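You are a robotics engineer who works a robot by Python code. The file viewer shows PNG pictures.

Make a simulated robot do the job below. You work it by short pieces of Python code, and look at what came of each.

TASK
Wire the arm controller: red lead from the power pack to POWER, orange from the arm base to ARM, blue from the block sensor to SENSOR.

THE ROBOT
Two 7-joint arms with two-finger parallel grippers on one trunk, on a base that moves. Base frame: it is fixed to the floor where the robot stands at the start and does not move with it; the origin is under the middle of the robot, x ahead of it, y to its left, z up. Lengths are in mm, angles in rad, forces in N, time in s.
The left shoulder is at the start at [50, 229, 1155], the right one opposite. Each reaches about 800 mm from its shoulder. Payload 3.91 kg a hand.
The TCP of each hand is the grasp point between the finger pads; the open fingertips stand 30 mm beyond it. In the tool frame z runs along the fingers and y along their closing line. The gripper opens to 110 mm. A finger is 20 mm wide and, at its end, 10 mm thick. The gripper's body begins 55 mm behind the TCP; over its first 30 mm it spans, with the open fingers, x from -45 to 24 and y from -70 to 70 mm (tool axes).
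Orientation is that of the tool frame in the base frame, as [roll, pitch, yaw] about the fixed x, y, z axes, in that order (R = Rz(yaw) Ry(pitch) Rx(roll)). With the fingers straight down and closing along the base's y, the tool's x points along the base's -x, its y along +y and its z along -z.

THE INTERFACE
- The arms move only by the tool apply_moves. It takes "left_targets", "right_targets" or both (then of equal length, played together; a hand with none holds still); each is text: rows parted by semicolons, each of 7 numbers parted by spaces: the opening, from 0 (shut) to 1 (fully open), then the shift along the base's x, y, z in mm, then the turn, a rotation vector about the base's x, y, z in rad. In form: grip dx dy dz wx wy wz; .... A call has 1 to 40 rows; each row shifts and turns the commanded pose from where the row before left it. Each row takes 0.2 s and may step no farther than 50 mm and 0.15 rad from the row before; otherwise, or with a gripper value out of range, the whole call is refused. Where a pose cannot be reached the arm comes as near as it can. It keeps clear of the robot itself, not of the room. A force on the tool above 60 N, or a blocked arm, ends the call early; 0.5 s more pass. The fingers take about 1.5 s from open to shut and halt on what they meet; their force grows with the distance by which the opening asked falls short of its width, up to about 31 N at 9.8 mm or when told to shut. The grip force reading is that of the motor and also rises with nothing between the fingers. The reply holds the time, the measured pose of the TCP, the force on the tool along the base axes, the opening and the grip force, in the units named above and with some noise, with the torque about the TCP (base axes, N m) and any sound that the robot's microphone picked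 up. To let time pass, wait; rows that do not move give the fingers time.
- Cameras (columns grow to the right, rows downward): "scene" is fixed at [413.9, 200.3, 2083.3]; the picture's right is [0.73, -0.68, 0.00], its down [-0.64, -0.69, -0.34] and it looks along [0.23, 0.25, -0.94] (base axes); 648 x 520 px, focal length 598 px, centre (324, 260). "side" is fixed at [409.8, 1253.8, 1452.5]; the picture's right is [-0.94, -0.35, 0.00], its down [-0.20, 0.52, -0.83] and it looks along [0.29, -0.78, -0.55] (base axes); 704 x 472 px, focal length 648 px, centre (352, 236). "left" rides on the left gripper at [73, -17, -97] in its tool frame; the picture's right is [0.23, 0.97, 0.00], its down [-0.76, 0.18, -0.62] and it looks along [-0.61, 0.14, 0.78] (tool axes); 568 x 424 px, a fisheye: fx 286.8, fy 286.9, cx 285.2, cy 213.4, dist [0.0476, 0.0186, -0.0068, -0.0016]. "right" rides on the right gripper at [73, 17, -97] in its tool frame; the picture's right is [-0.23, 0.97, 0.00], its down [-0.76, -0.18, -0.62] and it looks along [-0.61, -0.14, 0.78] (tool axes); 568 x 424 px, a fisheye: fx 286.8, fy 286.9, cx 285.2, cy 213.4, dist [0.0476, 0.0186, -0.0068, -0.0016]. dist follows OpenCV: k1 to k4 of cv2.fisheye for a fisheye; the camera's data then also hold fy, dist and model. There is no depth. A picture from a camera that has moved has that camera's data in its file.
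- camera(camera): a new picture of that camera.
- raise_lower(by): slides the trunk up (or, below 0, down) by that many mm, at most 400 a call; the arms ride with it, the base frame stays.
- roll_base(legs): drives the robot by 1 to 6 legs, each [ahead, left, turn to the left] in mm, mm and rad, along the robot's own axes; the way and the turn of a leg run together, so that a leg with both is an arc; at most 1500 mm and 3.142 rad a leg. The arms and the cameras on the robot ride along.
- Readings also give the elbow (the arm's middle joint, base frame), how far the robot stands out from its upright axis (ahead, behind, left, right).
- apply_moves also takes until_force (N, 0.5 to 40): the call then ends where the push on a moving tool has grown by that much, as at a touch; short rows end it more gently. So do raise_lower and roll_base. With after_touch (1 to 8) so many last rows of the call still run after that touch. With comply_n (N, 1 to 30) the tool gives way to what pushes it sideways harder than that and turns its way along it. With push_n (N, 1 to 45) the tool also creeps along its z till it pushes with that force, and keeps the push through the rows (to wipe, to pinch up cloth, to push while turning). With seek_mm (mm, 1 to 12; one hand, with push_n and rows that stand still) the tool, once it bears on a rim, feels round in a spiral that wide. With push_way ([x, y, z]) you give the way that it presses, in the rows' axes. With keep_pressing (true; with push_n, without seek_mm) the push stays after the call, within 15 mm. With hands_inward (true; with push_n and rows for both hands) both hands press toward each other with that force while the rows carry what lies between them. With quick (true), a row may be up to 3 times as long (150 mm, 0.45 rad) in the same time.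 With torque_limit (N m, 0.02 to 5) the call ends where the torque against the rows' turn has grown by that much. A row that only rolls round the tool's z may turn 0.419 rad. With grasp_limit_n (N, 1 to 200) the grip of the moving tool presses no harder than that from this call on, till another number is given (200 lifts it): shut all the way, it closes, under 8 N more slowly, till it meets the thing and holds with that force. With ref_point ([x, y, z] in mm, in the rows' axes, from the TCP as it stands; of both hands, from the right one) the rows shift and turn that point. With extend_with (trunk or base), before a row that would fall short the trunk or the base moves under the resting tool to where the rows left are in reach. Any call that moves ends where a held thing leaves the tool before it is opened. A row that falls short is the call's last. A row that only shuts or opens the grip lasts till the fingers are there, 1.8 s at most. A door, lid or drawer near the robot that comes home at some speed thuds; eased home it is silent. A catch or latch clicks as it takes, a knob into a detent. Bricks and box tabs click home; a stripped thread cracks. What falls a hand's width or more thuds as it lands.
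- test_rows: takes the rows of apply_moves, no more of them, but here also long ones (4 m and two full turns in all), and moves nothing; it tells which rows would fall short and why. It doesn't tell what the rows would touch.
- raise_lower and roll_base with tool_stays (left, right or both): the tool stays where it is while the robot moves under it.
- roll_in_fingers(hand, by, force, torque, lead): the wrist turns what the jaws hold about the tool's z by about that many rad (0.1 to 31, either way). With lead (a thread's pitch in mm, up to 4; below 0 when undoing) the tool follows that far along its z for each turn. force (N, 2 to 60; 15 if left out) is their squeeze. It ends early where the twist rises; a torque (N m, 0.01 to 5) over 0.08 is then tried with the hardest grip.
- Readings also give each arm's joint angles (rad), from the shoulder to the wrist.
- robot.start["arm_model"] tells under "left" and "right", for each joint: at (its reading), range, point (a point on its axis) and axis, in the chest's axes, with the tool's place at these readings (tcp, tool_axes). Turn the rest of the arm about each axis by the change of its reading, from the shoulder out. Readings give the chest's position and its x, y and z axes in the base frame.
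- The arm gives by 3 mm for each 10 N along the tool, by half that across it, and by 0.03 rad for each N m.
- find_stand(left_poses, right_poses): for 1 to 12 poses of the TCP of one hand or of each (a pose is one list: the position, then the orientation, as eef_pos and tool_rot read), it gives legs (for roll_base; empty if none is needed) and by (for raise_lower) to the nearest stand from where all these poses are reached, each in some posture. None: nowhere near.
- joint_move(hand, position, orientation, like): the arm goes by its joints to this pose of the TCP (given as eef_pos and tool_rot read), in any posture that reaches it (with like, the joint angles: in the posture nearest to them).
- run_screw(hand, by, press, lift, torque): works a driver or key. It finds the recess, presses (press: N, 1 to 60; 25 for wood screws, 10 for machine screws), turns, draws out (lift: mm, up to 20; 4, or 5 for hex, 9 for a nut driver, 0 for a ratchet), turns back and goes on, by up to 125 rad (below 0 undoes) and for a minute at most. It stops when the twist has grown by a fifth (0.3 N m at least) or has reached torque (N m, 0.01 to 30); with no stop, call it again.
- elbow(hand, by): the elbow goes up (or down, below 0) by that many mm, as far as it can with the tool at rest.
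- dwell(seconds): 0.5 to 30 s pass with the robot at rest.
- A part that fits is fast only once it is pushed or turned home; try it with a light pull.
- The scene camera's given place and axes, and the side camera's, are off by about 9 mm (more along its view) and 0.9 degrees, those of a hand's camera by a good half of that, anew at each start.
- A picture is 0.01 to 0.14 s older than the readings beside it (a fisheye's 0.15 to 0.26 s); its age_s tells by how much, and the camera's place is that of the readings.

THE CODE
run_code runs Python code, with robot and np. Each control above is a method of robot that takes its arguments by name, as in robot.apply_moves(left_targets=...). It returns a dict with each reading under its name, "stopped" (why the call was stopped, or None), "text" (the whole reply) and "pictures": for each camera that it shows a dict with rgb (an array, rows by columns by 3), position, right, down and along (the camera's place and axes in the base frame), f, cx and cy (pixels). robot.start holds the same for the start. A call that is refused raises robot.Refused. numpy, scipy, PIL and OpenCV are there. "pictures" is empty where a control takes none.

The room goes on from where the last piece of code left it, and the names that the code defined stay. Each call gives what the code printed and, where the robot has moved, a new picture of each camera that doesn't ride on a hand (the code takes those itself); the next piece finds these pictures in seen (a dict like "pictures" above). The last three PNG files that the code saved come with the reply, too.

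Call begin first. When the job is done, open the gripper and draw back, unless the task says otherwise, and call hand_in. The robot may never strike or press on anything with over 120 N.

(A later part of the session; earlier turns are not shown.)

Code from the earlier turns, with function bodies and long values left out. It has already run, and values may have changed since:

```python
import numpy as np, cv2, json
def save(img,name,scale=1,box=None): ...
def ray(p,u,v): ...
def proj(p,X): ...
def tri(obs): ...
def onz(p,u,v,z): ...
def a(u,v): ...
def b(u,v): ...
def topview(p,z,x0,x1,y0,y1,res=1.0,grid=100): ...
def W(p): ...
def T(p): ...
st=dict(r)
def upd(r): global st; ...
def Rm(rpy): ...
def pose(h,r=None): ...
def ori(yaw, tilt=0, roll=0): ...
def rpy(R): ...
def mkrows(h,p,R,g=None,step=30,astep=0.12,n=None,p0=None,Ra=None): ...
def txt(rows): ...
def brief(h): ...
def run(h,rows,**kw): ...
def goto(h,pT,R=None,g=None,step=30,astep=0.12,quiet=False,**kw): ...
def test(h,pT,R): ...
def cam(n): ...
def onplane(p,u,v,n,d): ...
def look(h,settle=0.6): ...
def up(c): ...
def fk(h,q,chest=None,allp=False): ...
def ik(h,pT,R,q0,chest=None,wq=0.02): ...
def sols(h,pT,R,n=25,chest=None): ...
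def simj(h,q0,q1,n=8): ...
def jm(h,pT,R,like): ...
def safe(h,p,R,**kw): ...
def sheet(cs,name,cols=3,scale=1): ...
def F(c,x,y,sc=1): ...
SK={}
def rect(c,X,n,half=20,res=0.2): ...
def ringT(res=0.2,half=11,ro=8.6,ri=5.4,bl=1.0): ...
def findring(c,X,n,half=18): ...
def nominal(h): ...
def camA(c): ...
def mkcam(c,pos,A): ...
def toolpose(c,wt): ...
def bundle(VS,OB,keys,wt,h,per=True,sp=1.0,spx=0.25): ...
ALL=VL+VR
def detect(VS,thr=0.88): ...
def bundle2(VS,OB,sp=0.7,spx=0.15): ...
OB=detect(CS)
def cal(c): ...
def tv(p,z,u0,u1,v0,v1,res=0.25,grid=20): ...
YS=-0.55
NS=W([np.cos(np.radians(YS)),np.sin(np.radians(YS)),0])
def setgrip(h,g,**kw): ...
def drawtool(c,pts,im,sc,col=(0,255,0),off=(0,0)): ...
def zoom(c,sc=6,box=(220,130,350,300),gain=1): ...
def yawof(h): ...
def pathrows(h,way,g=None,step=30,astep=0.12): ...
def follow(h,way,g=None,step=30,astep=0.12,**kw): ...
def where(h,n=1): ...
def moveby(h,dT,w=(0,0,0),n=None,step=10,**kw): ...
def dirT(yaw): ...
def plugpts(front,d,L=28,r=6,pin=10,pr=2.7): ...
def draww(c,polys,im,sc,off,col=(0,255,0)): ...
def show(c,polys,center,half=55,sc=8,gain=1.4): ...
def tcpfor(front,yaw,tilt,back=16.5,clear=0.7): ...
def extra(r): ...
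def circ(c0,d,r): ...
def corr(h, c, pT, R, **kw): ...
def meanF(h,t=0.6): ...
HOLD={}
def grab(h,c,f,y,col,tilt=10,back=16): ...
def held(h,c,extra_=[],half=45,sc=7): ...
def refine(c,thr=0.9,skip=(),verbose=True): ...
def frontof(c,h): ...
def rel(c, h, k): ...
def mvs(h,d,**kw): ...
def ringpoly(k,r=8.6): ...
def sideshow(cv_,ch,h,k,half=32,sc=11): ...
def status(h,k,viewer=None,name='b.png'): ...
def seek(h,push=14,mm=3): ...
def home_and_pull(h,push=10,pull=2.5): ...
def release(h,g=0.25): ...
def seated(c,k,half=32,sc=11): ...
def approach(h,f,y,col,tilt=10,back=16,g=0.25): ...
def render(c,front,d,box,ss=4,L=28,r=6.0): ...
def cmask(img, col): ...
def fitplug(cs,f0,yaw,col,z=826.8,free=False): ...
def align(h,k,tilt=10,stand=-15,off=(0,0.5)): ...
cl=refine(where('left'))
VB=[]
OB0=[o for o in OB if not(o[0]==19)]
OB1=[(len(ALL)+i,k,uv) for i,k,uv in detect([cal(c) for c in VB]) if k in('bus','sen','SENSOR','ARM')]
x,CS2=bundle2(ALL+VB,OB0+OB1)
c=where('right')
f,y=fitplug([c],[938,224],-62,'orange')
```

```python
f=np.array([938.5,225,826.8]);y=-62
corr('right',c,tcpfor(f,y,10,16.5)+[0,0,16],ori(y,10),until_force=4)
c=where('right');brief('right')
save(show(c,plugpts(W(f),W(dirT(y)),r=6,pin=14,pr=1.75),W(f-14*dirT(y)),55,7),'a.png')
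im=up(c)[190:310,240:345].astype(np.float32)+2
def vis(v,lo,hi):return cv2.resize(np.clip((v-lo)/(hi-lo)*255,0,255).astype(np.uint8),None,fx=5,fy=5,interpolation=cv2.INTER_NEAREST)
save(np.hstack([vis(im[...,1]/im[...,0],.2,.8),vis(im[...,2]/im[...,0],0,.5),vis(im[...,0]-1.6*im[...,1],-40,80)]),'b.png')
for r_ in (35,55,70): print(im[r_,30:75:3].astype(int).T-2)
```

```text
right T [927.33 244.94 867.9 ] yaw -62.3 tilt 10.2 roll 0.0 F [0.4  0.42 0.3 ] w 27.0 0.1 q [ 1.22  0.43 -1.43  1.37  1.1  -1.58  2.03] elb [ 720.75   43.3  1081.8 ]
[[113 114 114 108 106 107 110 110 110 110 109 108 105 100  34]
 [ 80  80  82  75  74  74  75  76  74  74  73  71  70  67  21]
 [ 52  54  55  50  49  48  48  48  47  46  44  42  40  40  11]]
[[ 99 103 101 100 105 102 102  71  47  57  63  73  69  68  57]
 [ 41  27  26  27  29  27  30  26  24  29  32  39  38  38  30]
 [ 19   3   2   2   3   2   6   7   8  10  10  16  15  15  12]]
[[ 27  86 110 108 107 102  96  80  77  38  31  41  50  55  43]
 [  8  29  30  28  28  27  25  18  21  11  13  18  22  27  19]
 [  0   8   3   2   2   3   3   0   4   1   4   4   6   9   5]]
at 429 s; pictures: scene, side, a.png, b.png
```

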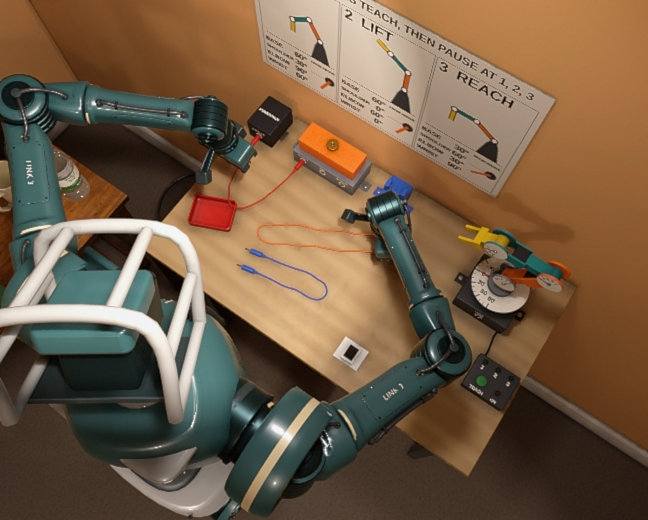

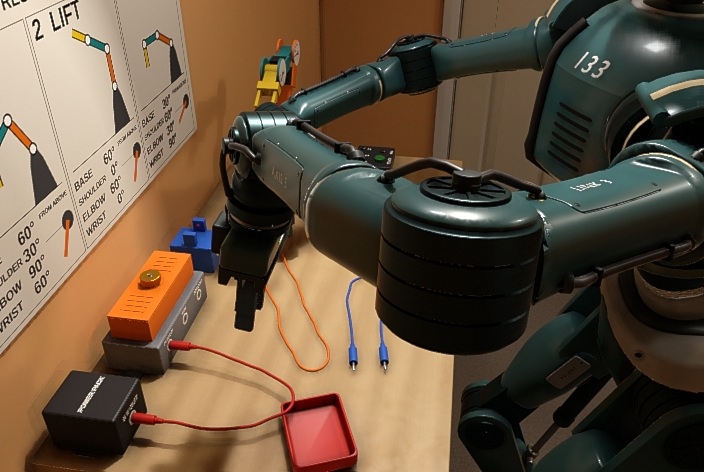

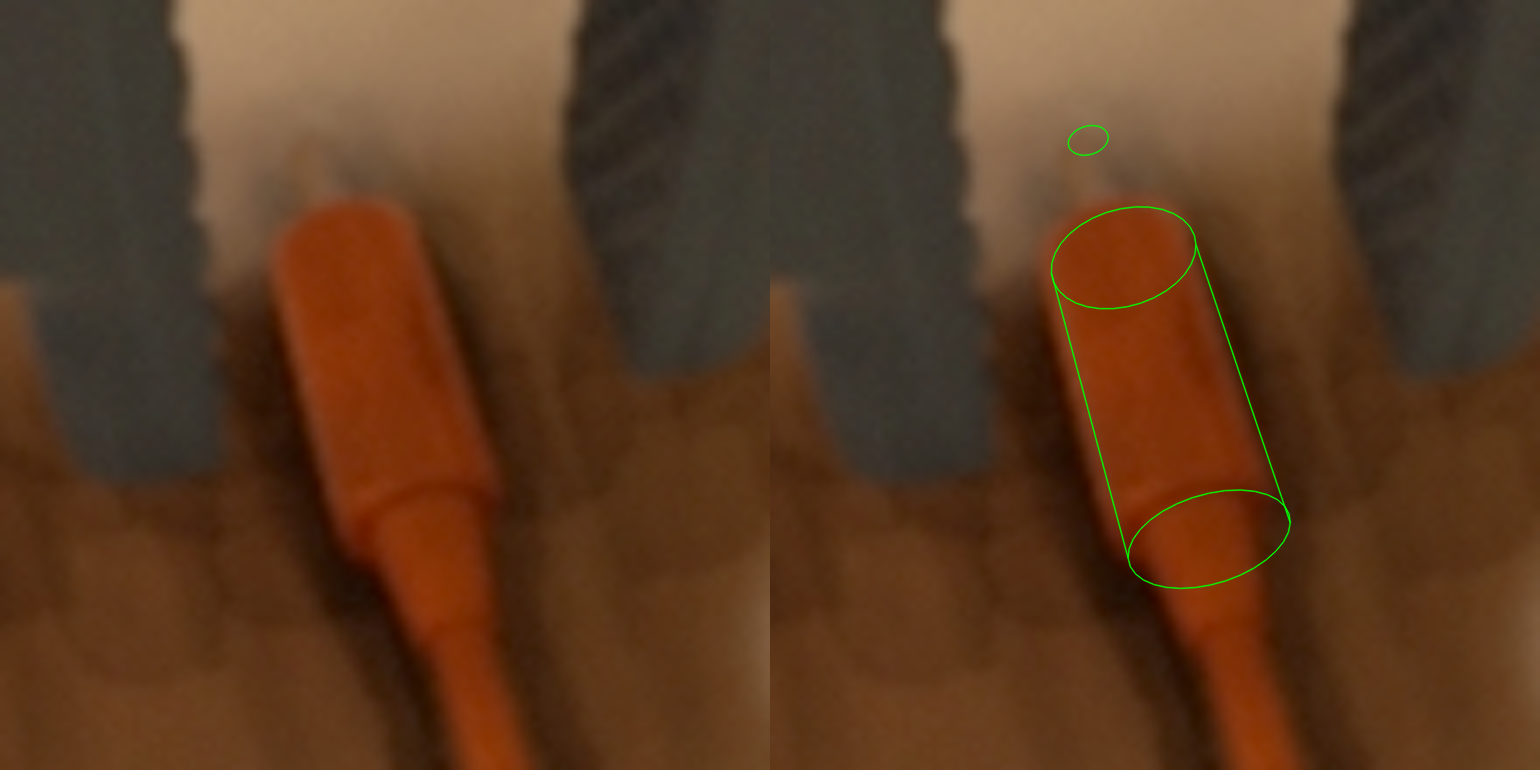

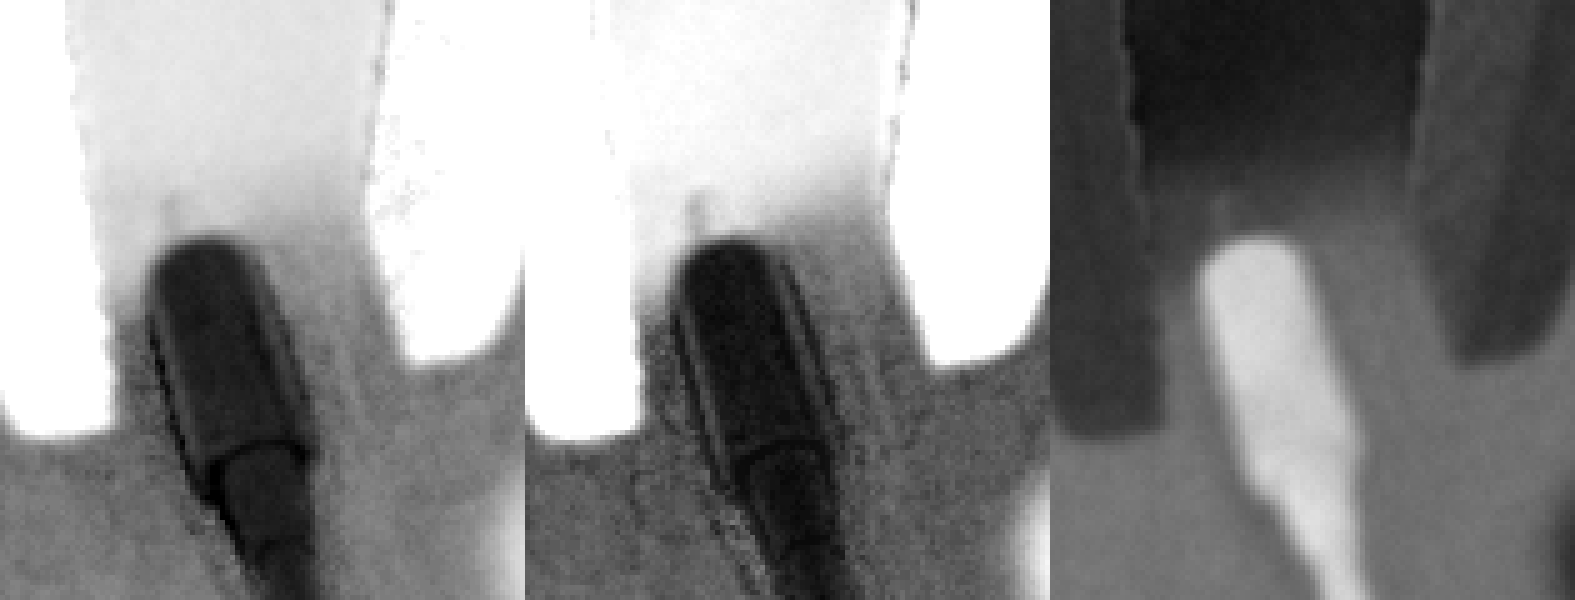

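```python
def cmask(img,col):
    f=img.astype(np.float32);R_,G_,B_=f[...,0],f[...,1],f[...,2]
    v=(B_-R_) if col=='blue' else R_-1.6*G_
    hi=np.percentile(v,95);lo=np.percentile(v,70)
    return np.clip((v-lo)/(hi-lo)*1.3-0.1,0,1)
f,y=fitplug([c],f[:2],y,'orange')
save(show(c,plugpts(W(f),W(dirT(y)),r=6,pin=14,pr=1.75),W(f-14*dirT(y)),55,7),'b.png')
def held(h,c,extra_=[],half=45,sc=7):
    H=HOLD[h];f=c['tp']+c['tR']@H['front'];d=c['tR']@H['d']
    return show(c,plugpts(f,d,r=6,pin=13,pr=1.75)+extra_,f-10*d,half,sc)
grab('right',c,f,y,'orange',back=16.5)
```

```text
fit [939.6 224.6 826.8] yaw -62.0 cost 29.1
  >> stopped in row 10 (right hand): the force on the tool changed by as much as was asked; the commanded pose now lies on the row's line, as far along as the tool got | stopped in row 10 (right hand): the force on the tool changed by as much as was asked; the commanded pose now lies on the row's line, as far along as the tool got
touch [0.11 0.35 0.14]
right T [930.83 243.15 852.1 ] yaw -61.8 tilt 9.7 roll -0.1 F [ 0.13  0.59 -0.1 ] w 27.0 0.1 q [ 1.2   0.42 -1.45  1.33  1.1  -1.53  2.  ] elb [ 719.17   46.82 1077.3 ]
after [ 0.2  -0.15 -0.42]
tcp [930.52 243.27 851.66]
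fit [940.68 224.73 826.86] yaw -61.5 cost 61.3
right T [930.81 243.05 852.  ] yaw -61.8 tilt 9.7 roll -0.1 F [-0.31 -0.03  0.3 ] w 10.4 31.1 q [ 1.2   0.42 -1.45  1.33  1.1  -1.53  2.  ] elb [ 719.17   46.82 1077.3 ]
in hand [-17.36   0.24  28.12] [-0.99  0.01  0.17]
right T [930.26 242.87 876.1 ] yaw -61.8 tilt 9.7 roll -0.1 F [0.28 0.35 0.4 ] w 10.4 31.1 q [ 1.23  0.43 -1.43  1.37  1.12 -1.58  2.01] elb [ 724.25   43.36 1089.8 ]
at 438 s; pictures: scene, side, b.png, a.png
```

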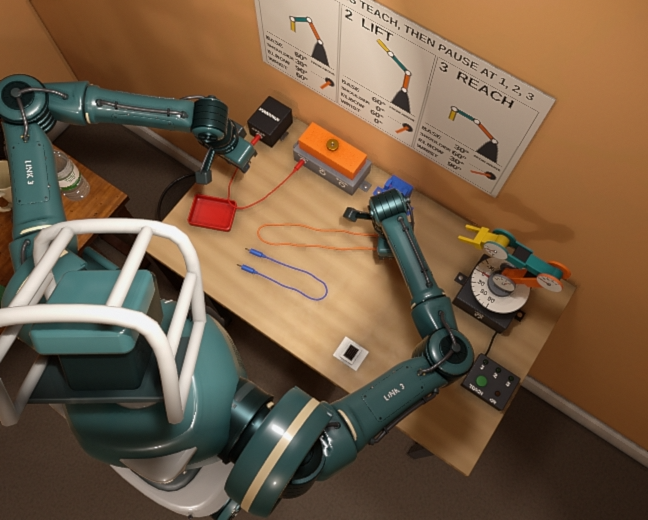

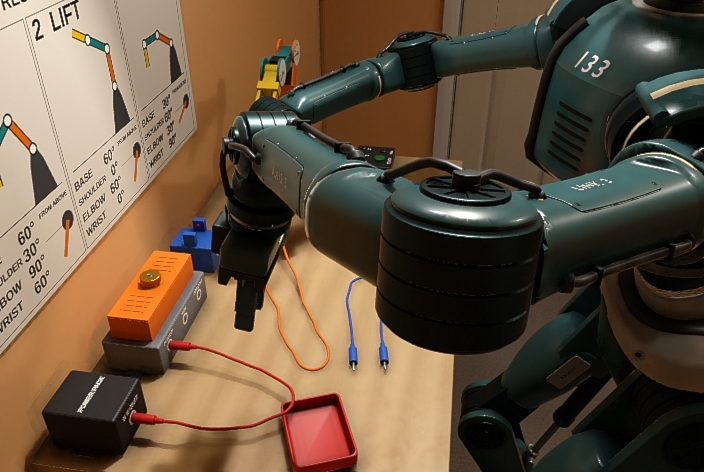

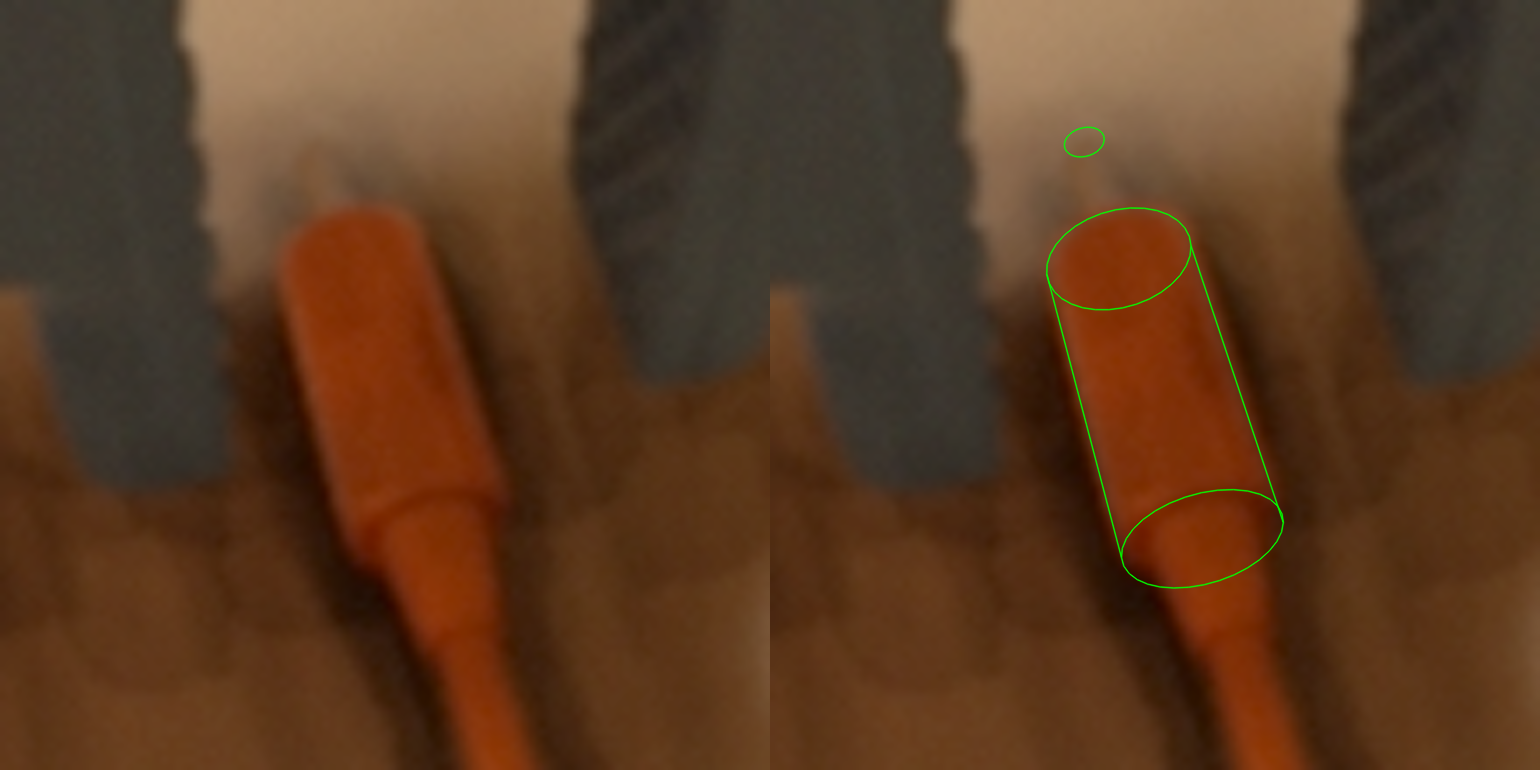

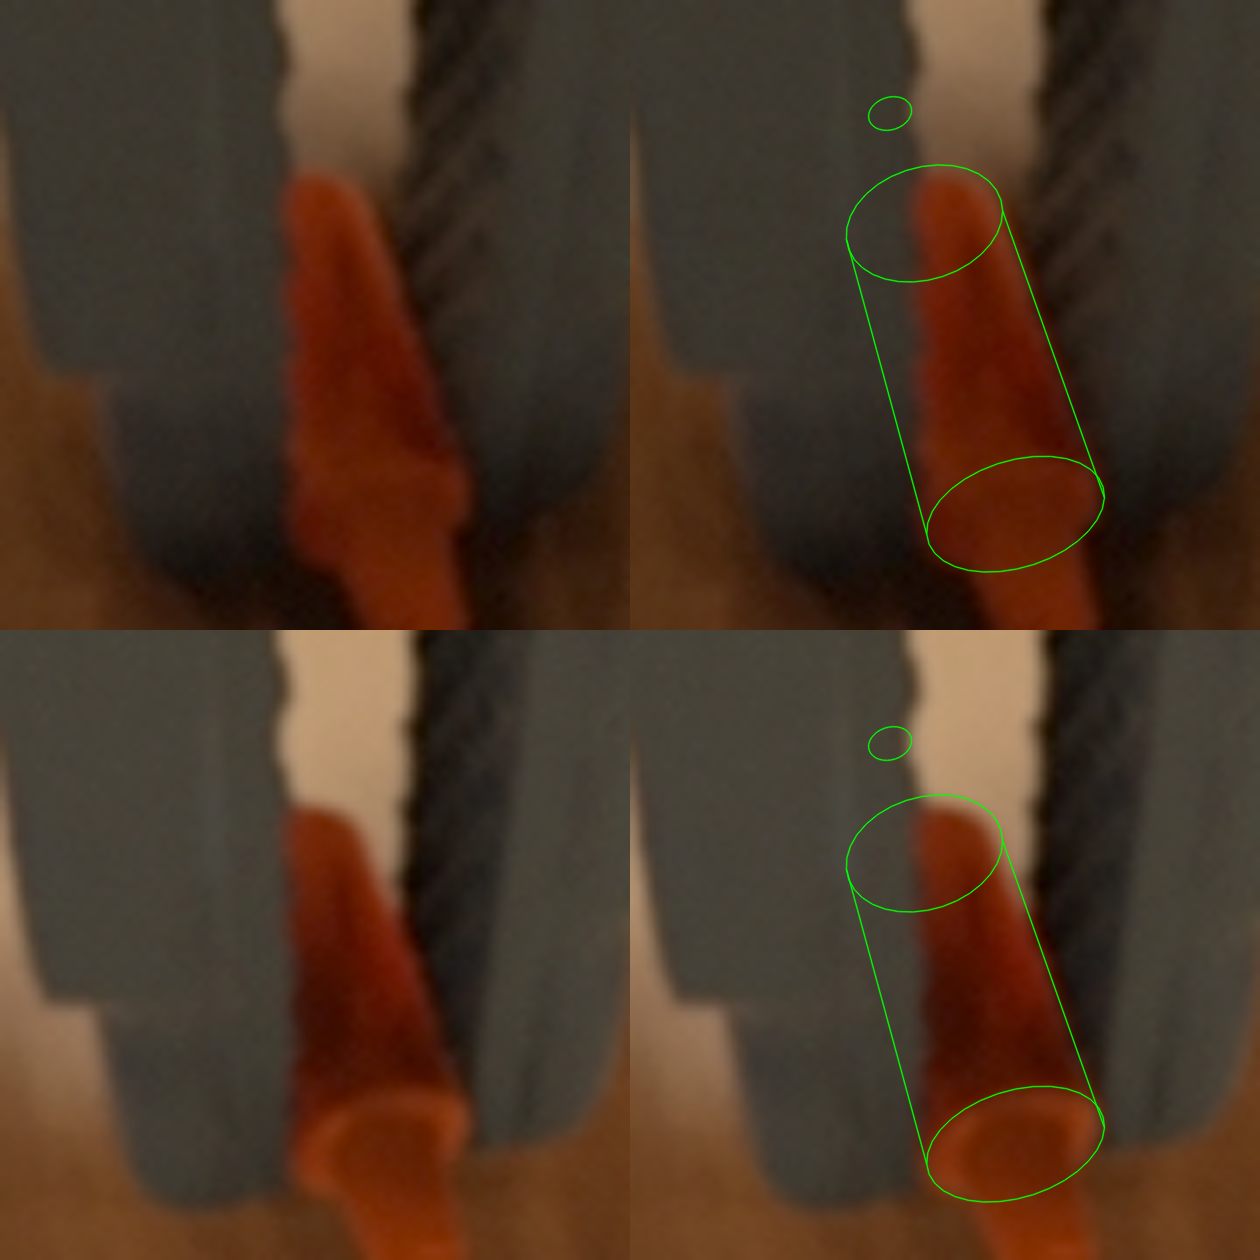

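```python
HOLD['right']['front']-=0.7*HOLD['right']['d']
follow('right',[([880,215,890],ori(-62,10)),([840,120,890],ori(-45,10)),([845,60,880],ori(YS,10))],step=10,astep=0.08,until_force=6)
c=refine(where('right'));print(rel(c,'right','bus'));save(up(c),'a.png',2)
```

```text
right T [845.81  60.16 881.3 ] yaw -0.7 tilt 10.4 roll 0.4 F [-0.4  -0.42 -0.6 ] w 10.4 31.1 q [ 1.18  1.16 -1.47  1.87  1.22 -1.24  0.77] elb [ 581.37 -123.34 1129.1 ]
rings [] shift [0. 0. 0.] [0. 0. 0.] res []
[-39.97  47.55   7.6 ]
at 448 s; pictures: scene, side, a.png
```

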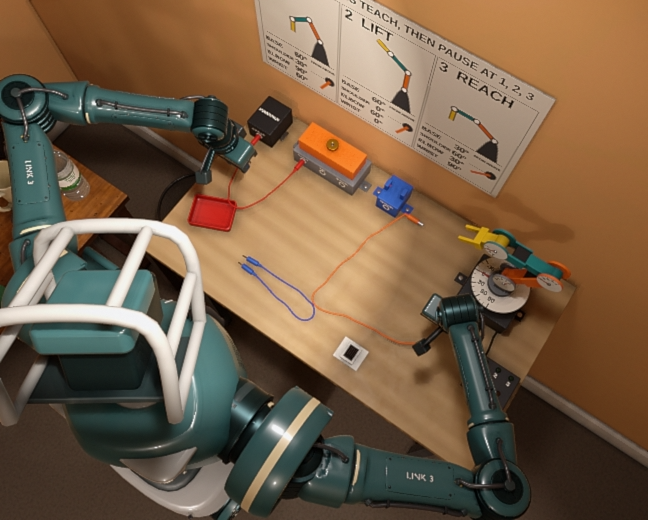

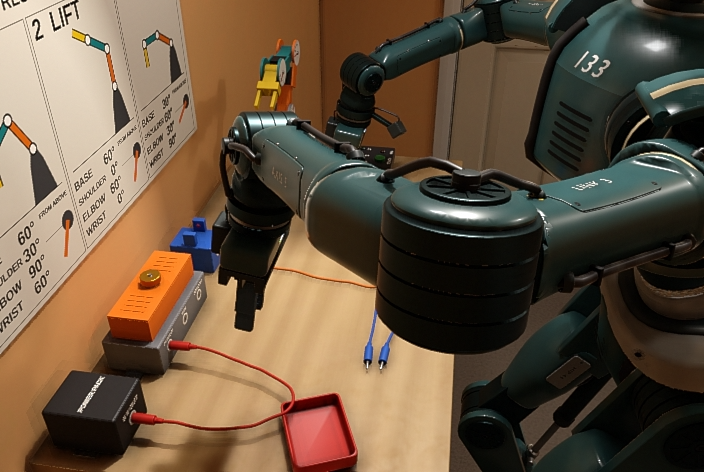

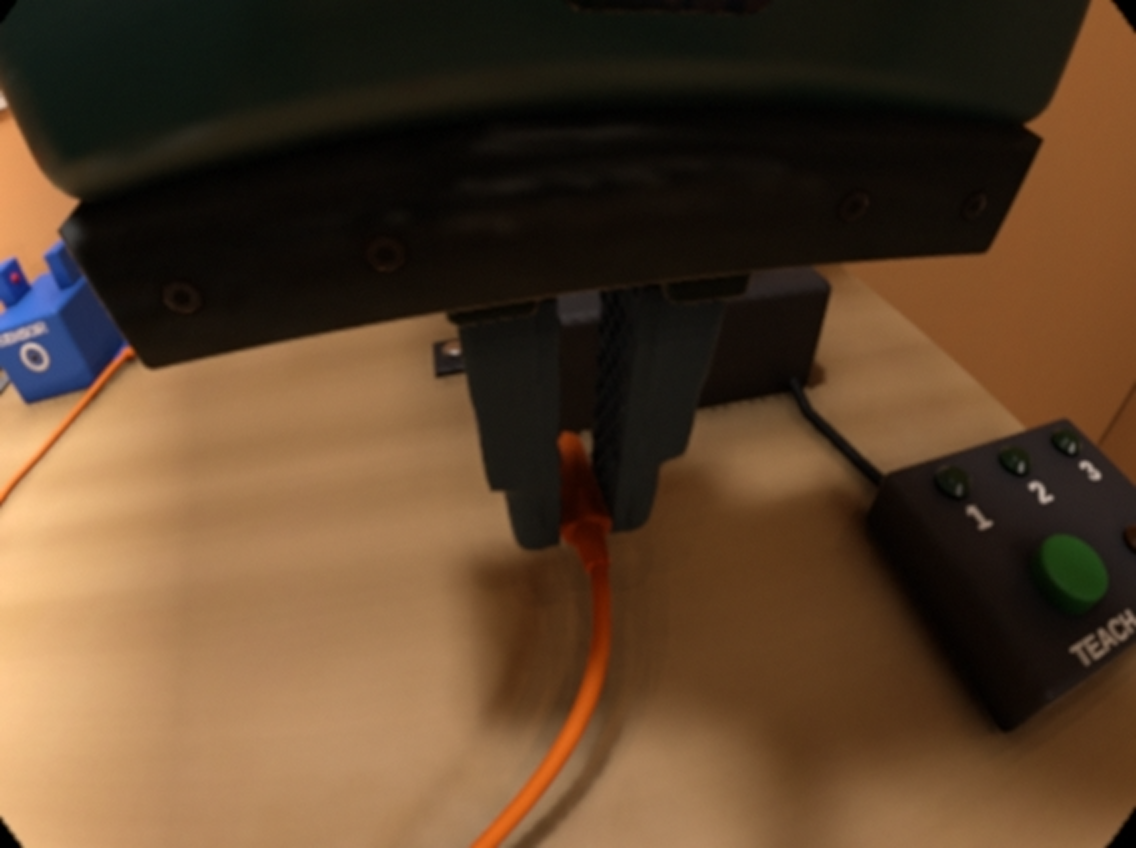

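```python
c=align('right','bus',stand=-19,off=(0,0))
follow('left',[([830,400,980],ori(-60,20)),([850,190,900],ori(-85,28))],g=0.9,step=25,until_force=6)
def sideshow(cv_,ch,h,k,half=32,sc=11):
    f=frontof(ch,h);d=ch['tR']@HOLD[h]['d']
    return show(cv_,plugpts(f,d,r=6,pin=13,pr=1.75)+[ringpoly(k),np.array([SK[k],SK[k]-NS*40])],SK[k]-NS*15,half,sc,1.8)
cv_=refine(where('left'));save(up(cv_),'a.png',2)
save(sideshow(cv_,c,'right','bus'),'b.png')
```

```text
right T [855.91  13.03 872.5 ] yaw -0.6 tilt 9.9 roll 0.0 F [-0.16 -0.27 -0.3 ] w 10.4 30.7 q [ 1.16  1.2  -1.45  1.76  1.28 -1.2   0.61] elb [ 565.87 -129.17 1130.6 ]
rings [] shift [0. 0. 0.] [0. 0. 0.] res []
[-30.04   0.88  -0.56]
rings [] shift [0. 0. 0.] [0. 0. 0.] res []
[-18.23  -1.15  -0.99]
rings [] shift [0. 0. 0.] [0. 0. 0.] res []
[-19.11  -0.     1.07]
right T [866.76  12.1  874.1 ] yaw -0.5 tilt 9.9 roll -0.0 F [-0.22  0.87 -0.5 ] w 10.4 31.1 q [ 1.17  1.18 -1.44  1.71  1.28 -1.21  0.59] elb [ 574.34 -121.8  1130.  ]
left T [850.31 191.62 900.6 ] yaw -84.6 tilt 28.0 roll -0.1 F [0. 0. 0.] w 99.3 0.0 q [ 1.42 -0.12 -1.76  1.18  1.6  -0.88 -0.21] elb [ 748.55  556.35 1134.  ]
rings [] shift [0. 0. 0.] [0. 0. 0.] res []
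at 473 s; pictures: scene, side, a.png, b.png
```

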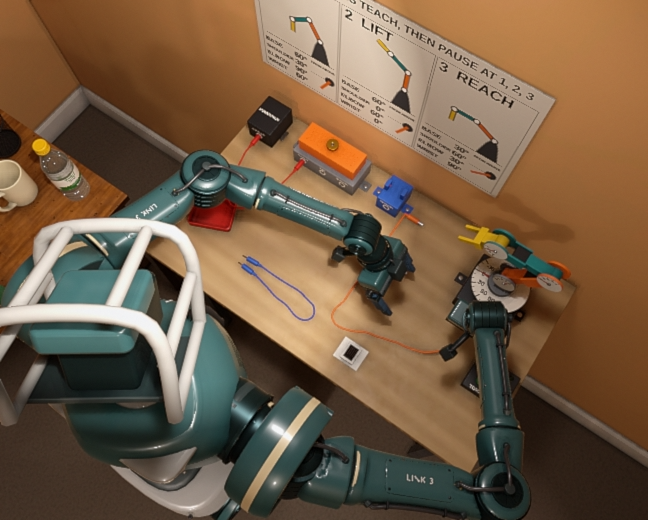

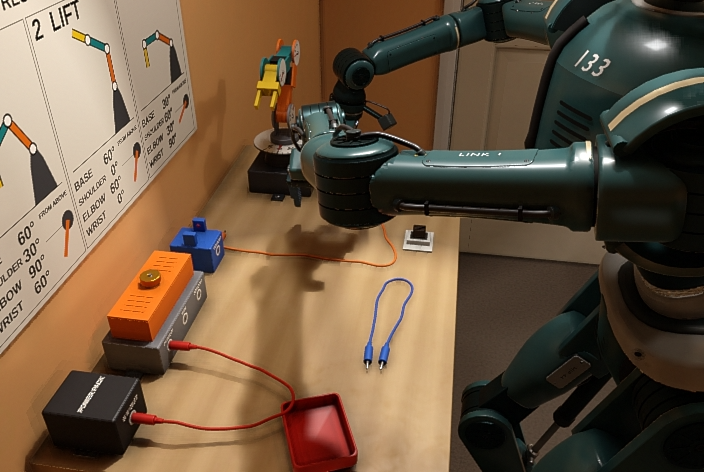

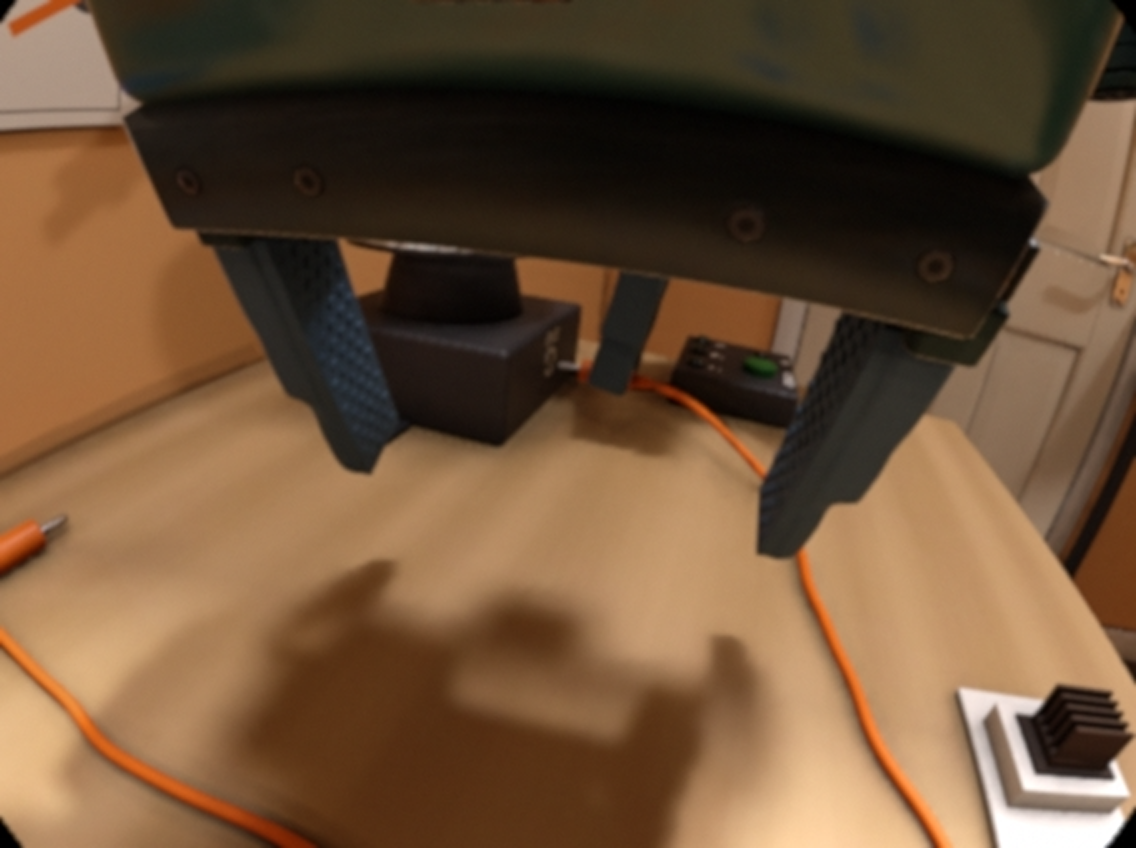

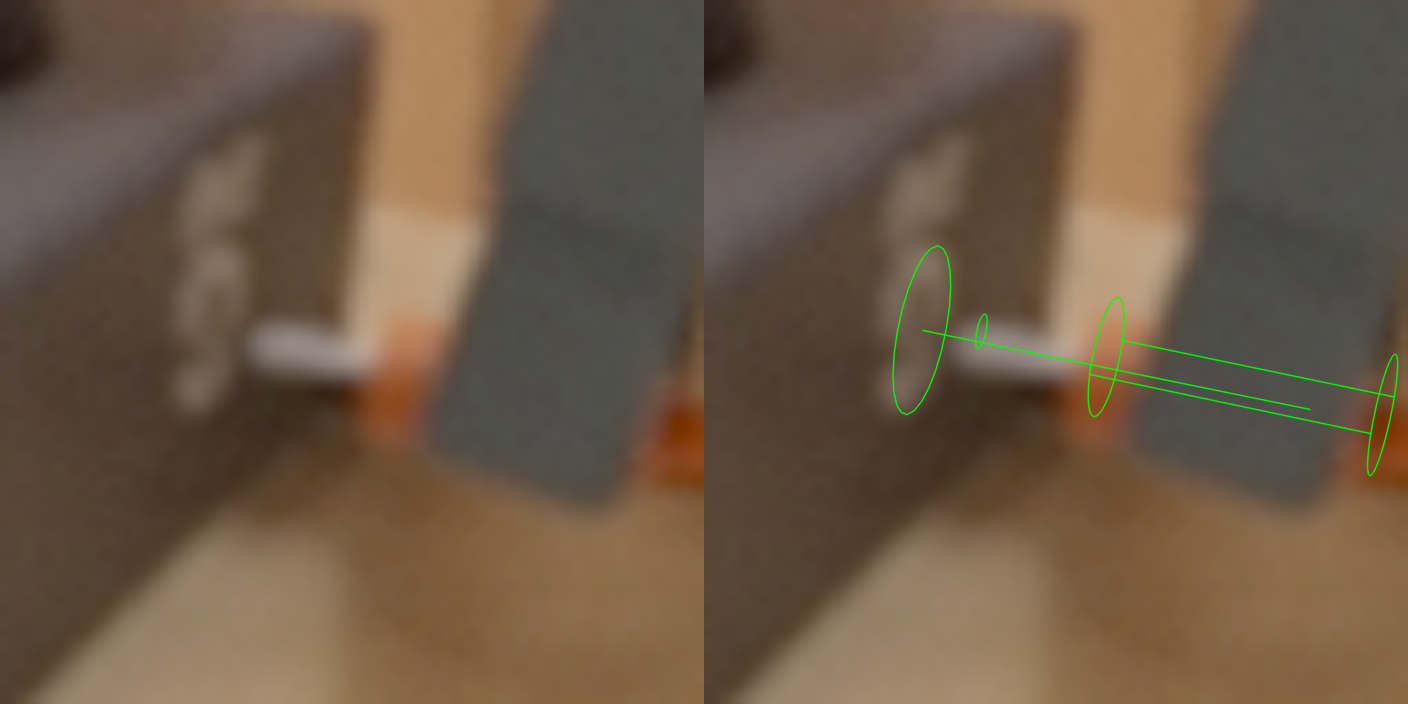

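```python
mvs('right',[0,0,1.0])
c=where('right');print(rel(c,'right','bus'));cv_=where('left')
def gapshow(c,h,k):
    f=frontof(c,h);d=c['tR']@HOLD[h]['d']
    return show(c,plugpts(f,d,r=6,pin=13,pr=1.75)+[ringpoly(k,8.8),ringpoly(k,5.4)],SK[k]-NS*8,32,11,2.0)
save(np.vstack([gapshow(c,'right','bus'),sideshow(cv_,c,'right','bus')]),'a.png')
```

```text
[-18.91   0.     0.97]
at 474 s; pictures: scene, side, a.png
```

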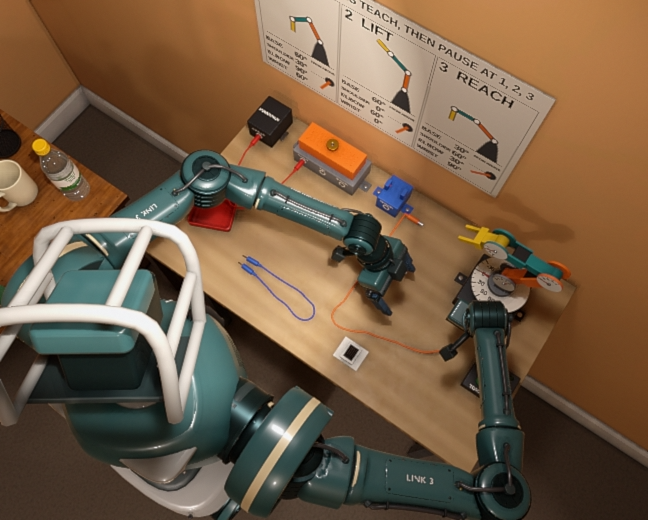

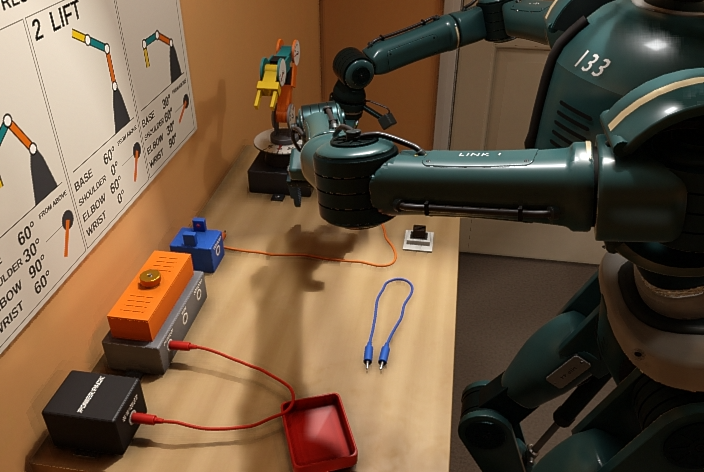

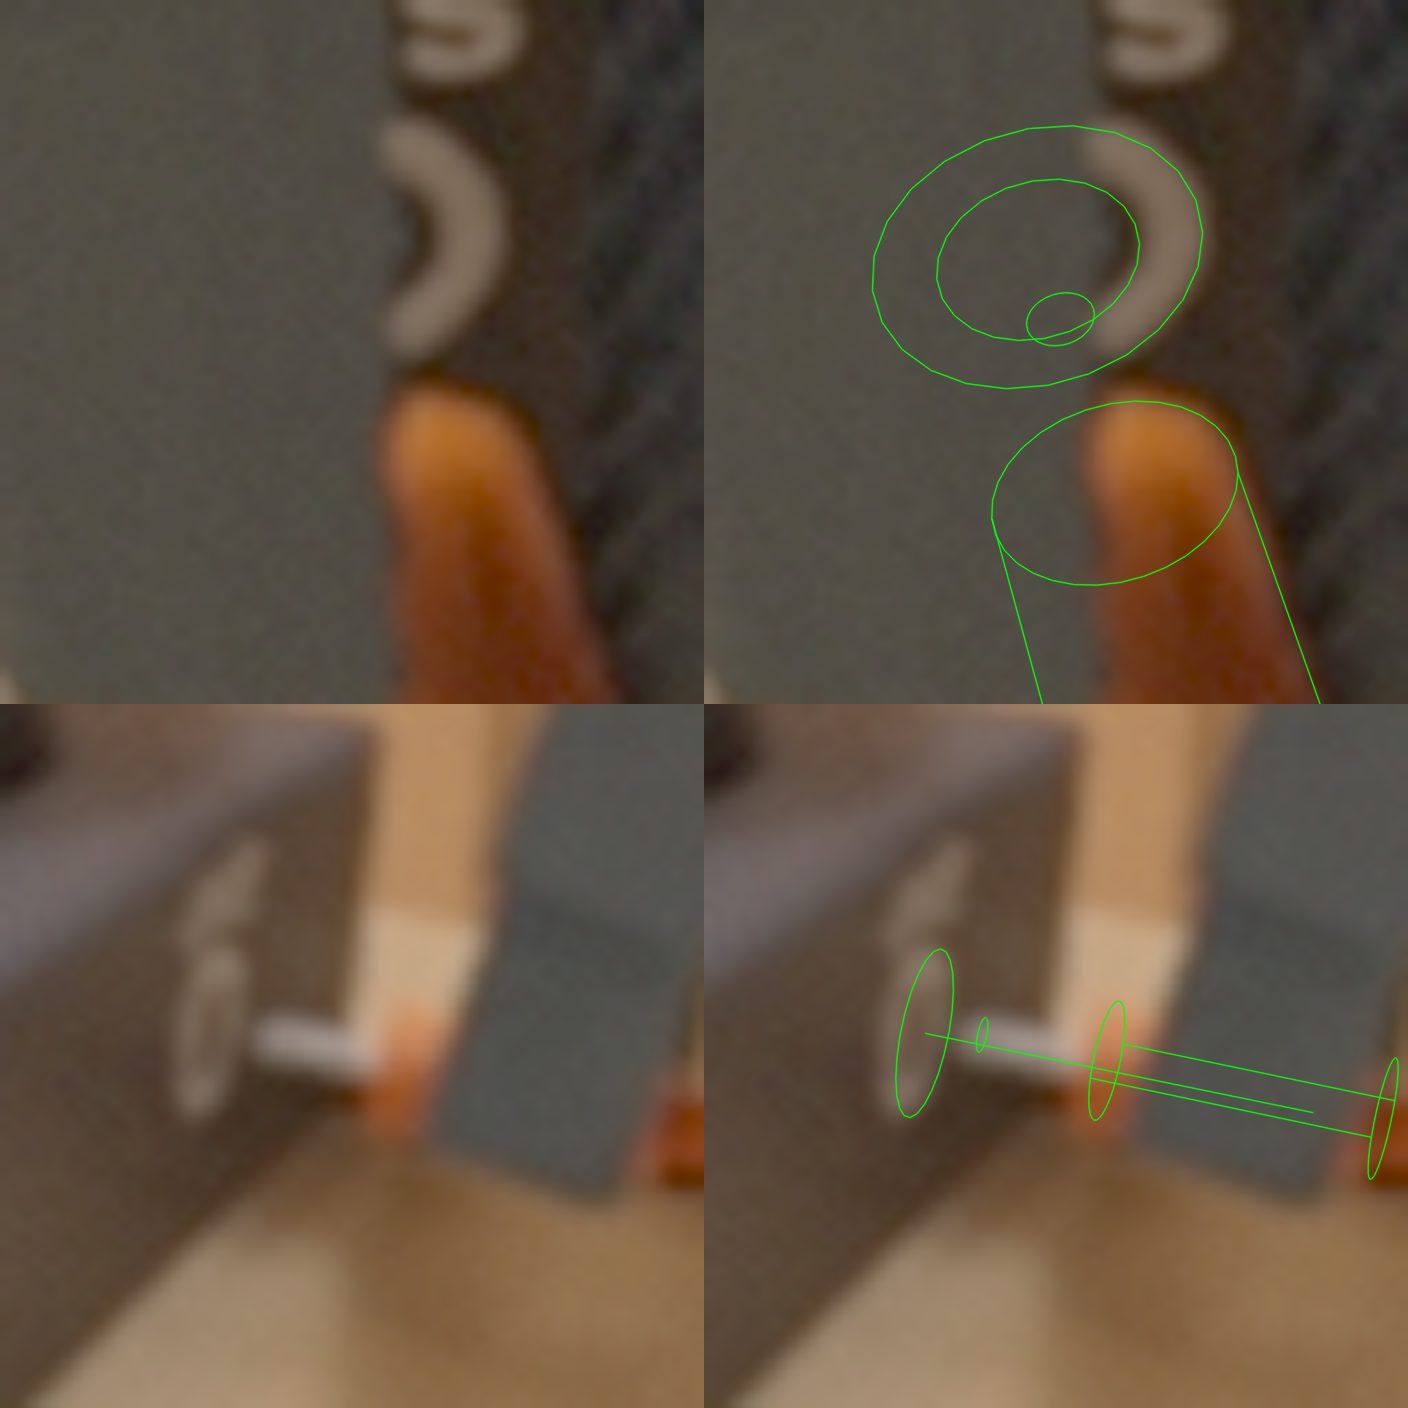

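```python
def insert(h,k,limit=11):
    c=where(h);e0=rel(c,h,k);p0=pose(h)[0]
    r=mvs(h,[min(-e0[0]-9,12),0,0],n=16,until_force=4)
    for i in range(22):
        F_=meanF(h);adv=(pose(h)[0]-p0)@NS+e0[0];print('depth %.1f'%adv,F_,'w',st[h+'_grip_width'])
        if F_[0]<-limit: break
        r=mvs(h,[1.2,np.clip(F_[1]*0.1,-.3,.3) if abs(F_[1])>1.2 else 0,np.clip(F_[2]*0.1,-.3,.3) if abs(F_[2])>1.5 else 0],n=2)
    brief(h)
insert('right','bus')
c=where('right');cv_=where('left');print(rel(c,'right','bus'))
save(np.vstack([gapshow(c,'right','bus'),sideshow(cv_,c,'right','bus')]),'a.png')
```

```text
depth -11.0 [-2.09 -1.47 -2.11] w 10.4
depth -8.8 [-4.03 -1.49 -2.03] w 10.4
depth -8.6 [-3.09 -1.34 -0.58] w 10.4
depth -6.7 [-3.27 -1.3  -0.53] w 10.4
depth -6.2 [-5.12 -1.04  0.07] w 10.4
depth -6.0 [-5.28 -0.87  0.3 ] w 10.4
depth -4.7 [-7.89 -0.65  0.68] w 10.4
depth -5.7 [-9.41 -1.25  1.19] w 10.4
depth -5.3 [-10.79  -0.18   1.45] w 10.4
depth -3.4 [-12.14  -0.98   1.74] w 10.4
right T [882.7  12.  874.3] yaw -0.7 tilt 9.0 roll -0.1 F [-12.13  -0.73   2.  ] w 10.4 30.6 q [ 1.18  1.12 -1.43  1.63  1.3  -1.23  0.55] elb [ 589.88 -115.77 1126.3 ]
[-3.67  0.15  0.54]
at 491 s; pictures: scene, side, a.png
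```

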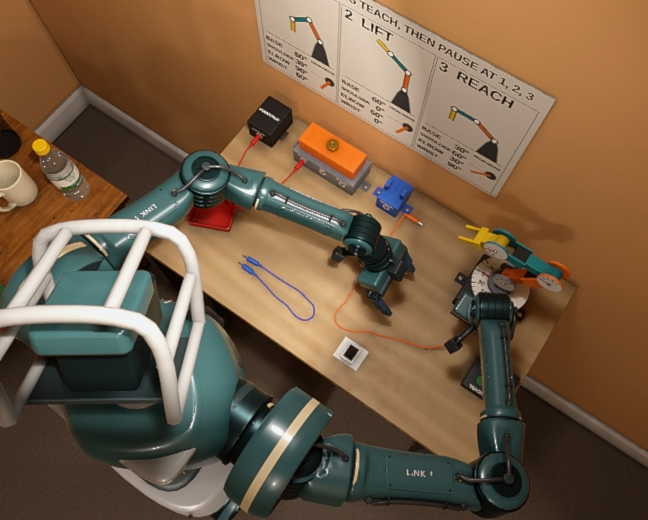

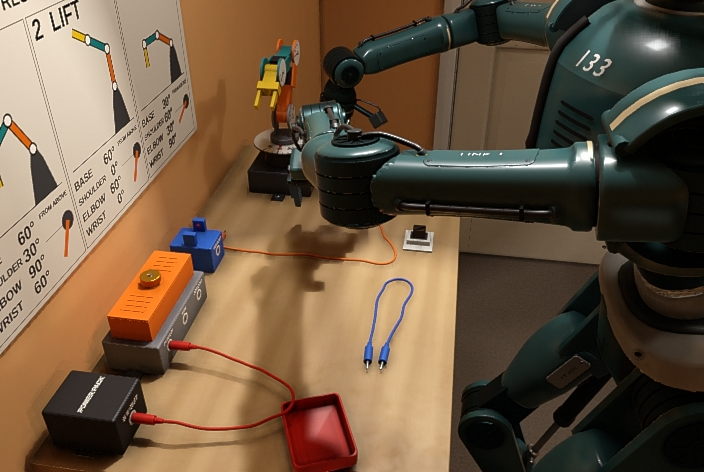

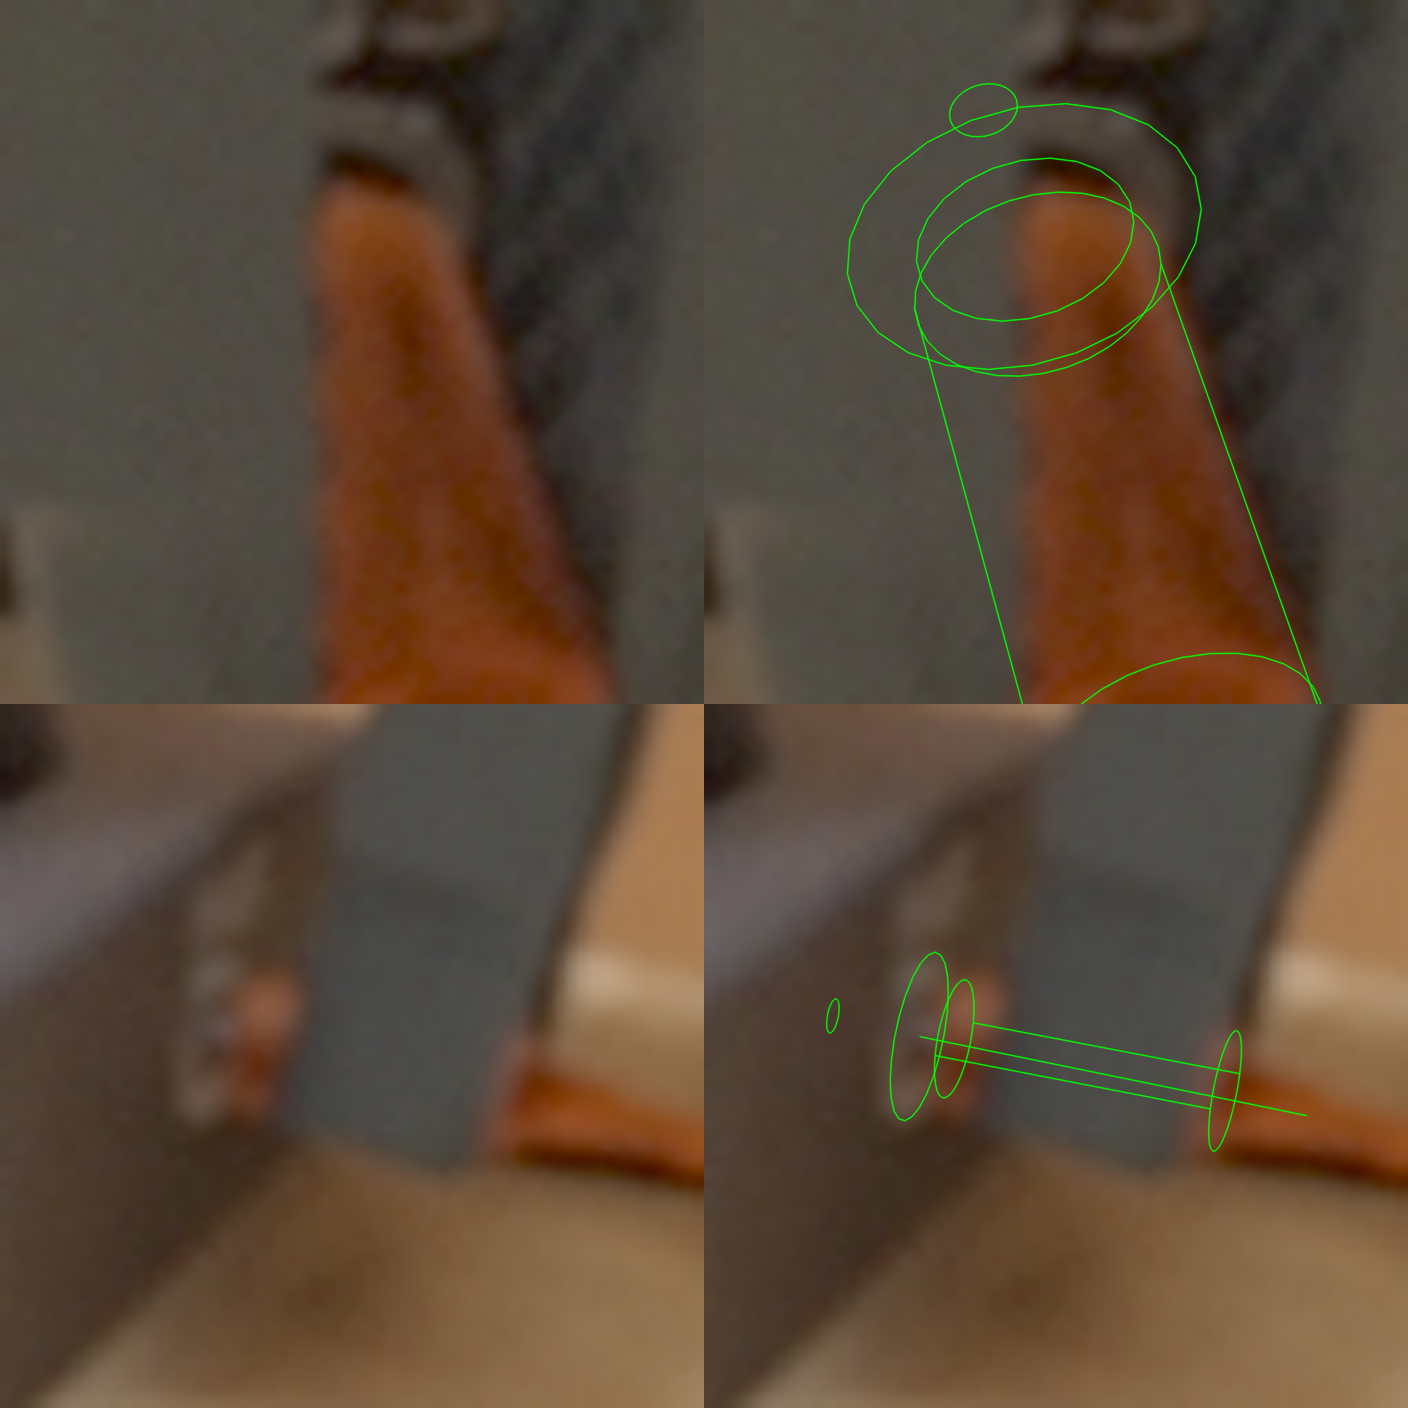

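```python
def pushon(h,k,limit=20):
    for i in range(14):
        F_=meanF(h)
        r=mvs(h,[1.0,np.clip(F_[1]*0.1,-.3,.3) if abs(F_[1])>1.2 else 0,0],n=2)
        F_=meanF(h);c=where(h);print(rel(c,h,k),F_)
        if 'snap' in r['text'] or 'snap' in st['text'] or F_[0]<-limit:break
    return c
c=pushon('right','bus');cv_=where('left')
save(np.vstack([gapshow(c,'right','bus'),sideshow(cv_,c,'right','bus')]),'a.png')
```

```text
>> None | heard: snap
[-0.27 -0.51 -0.33] [-8.85 -0.73  0.56]
at 494 s; pictures: scene, side, a.png
```

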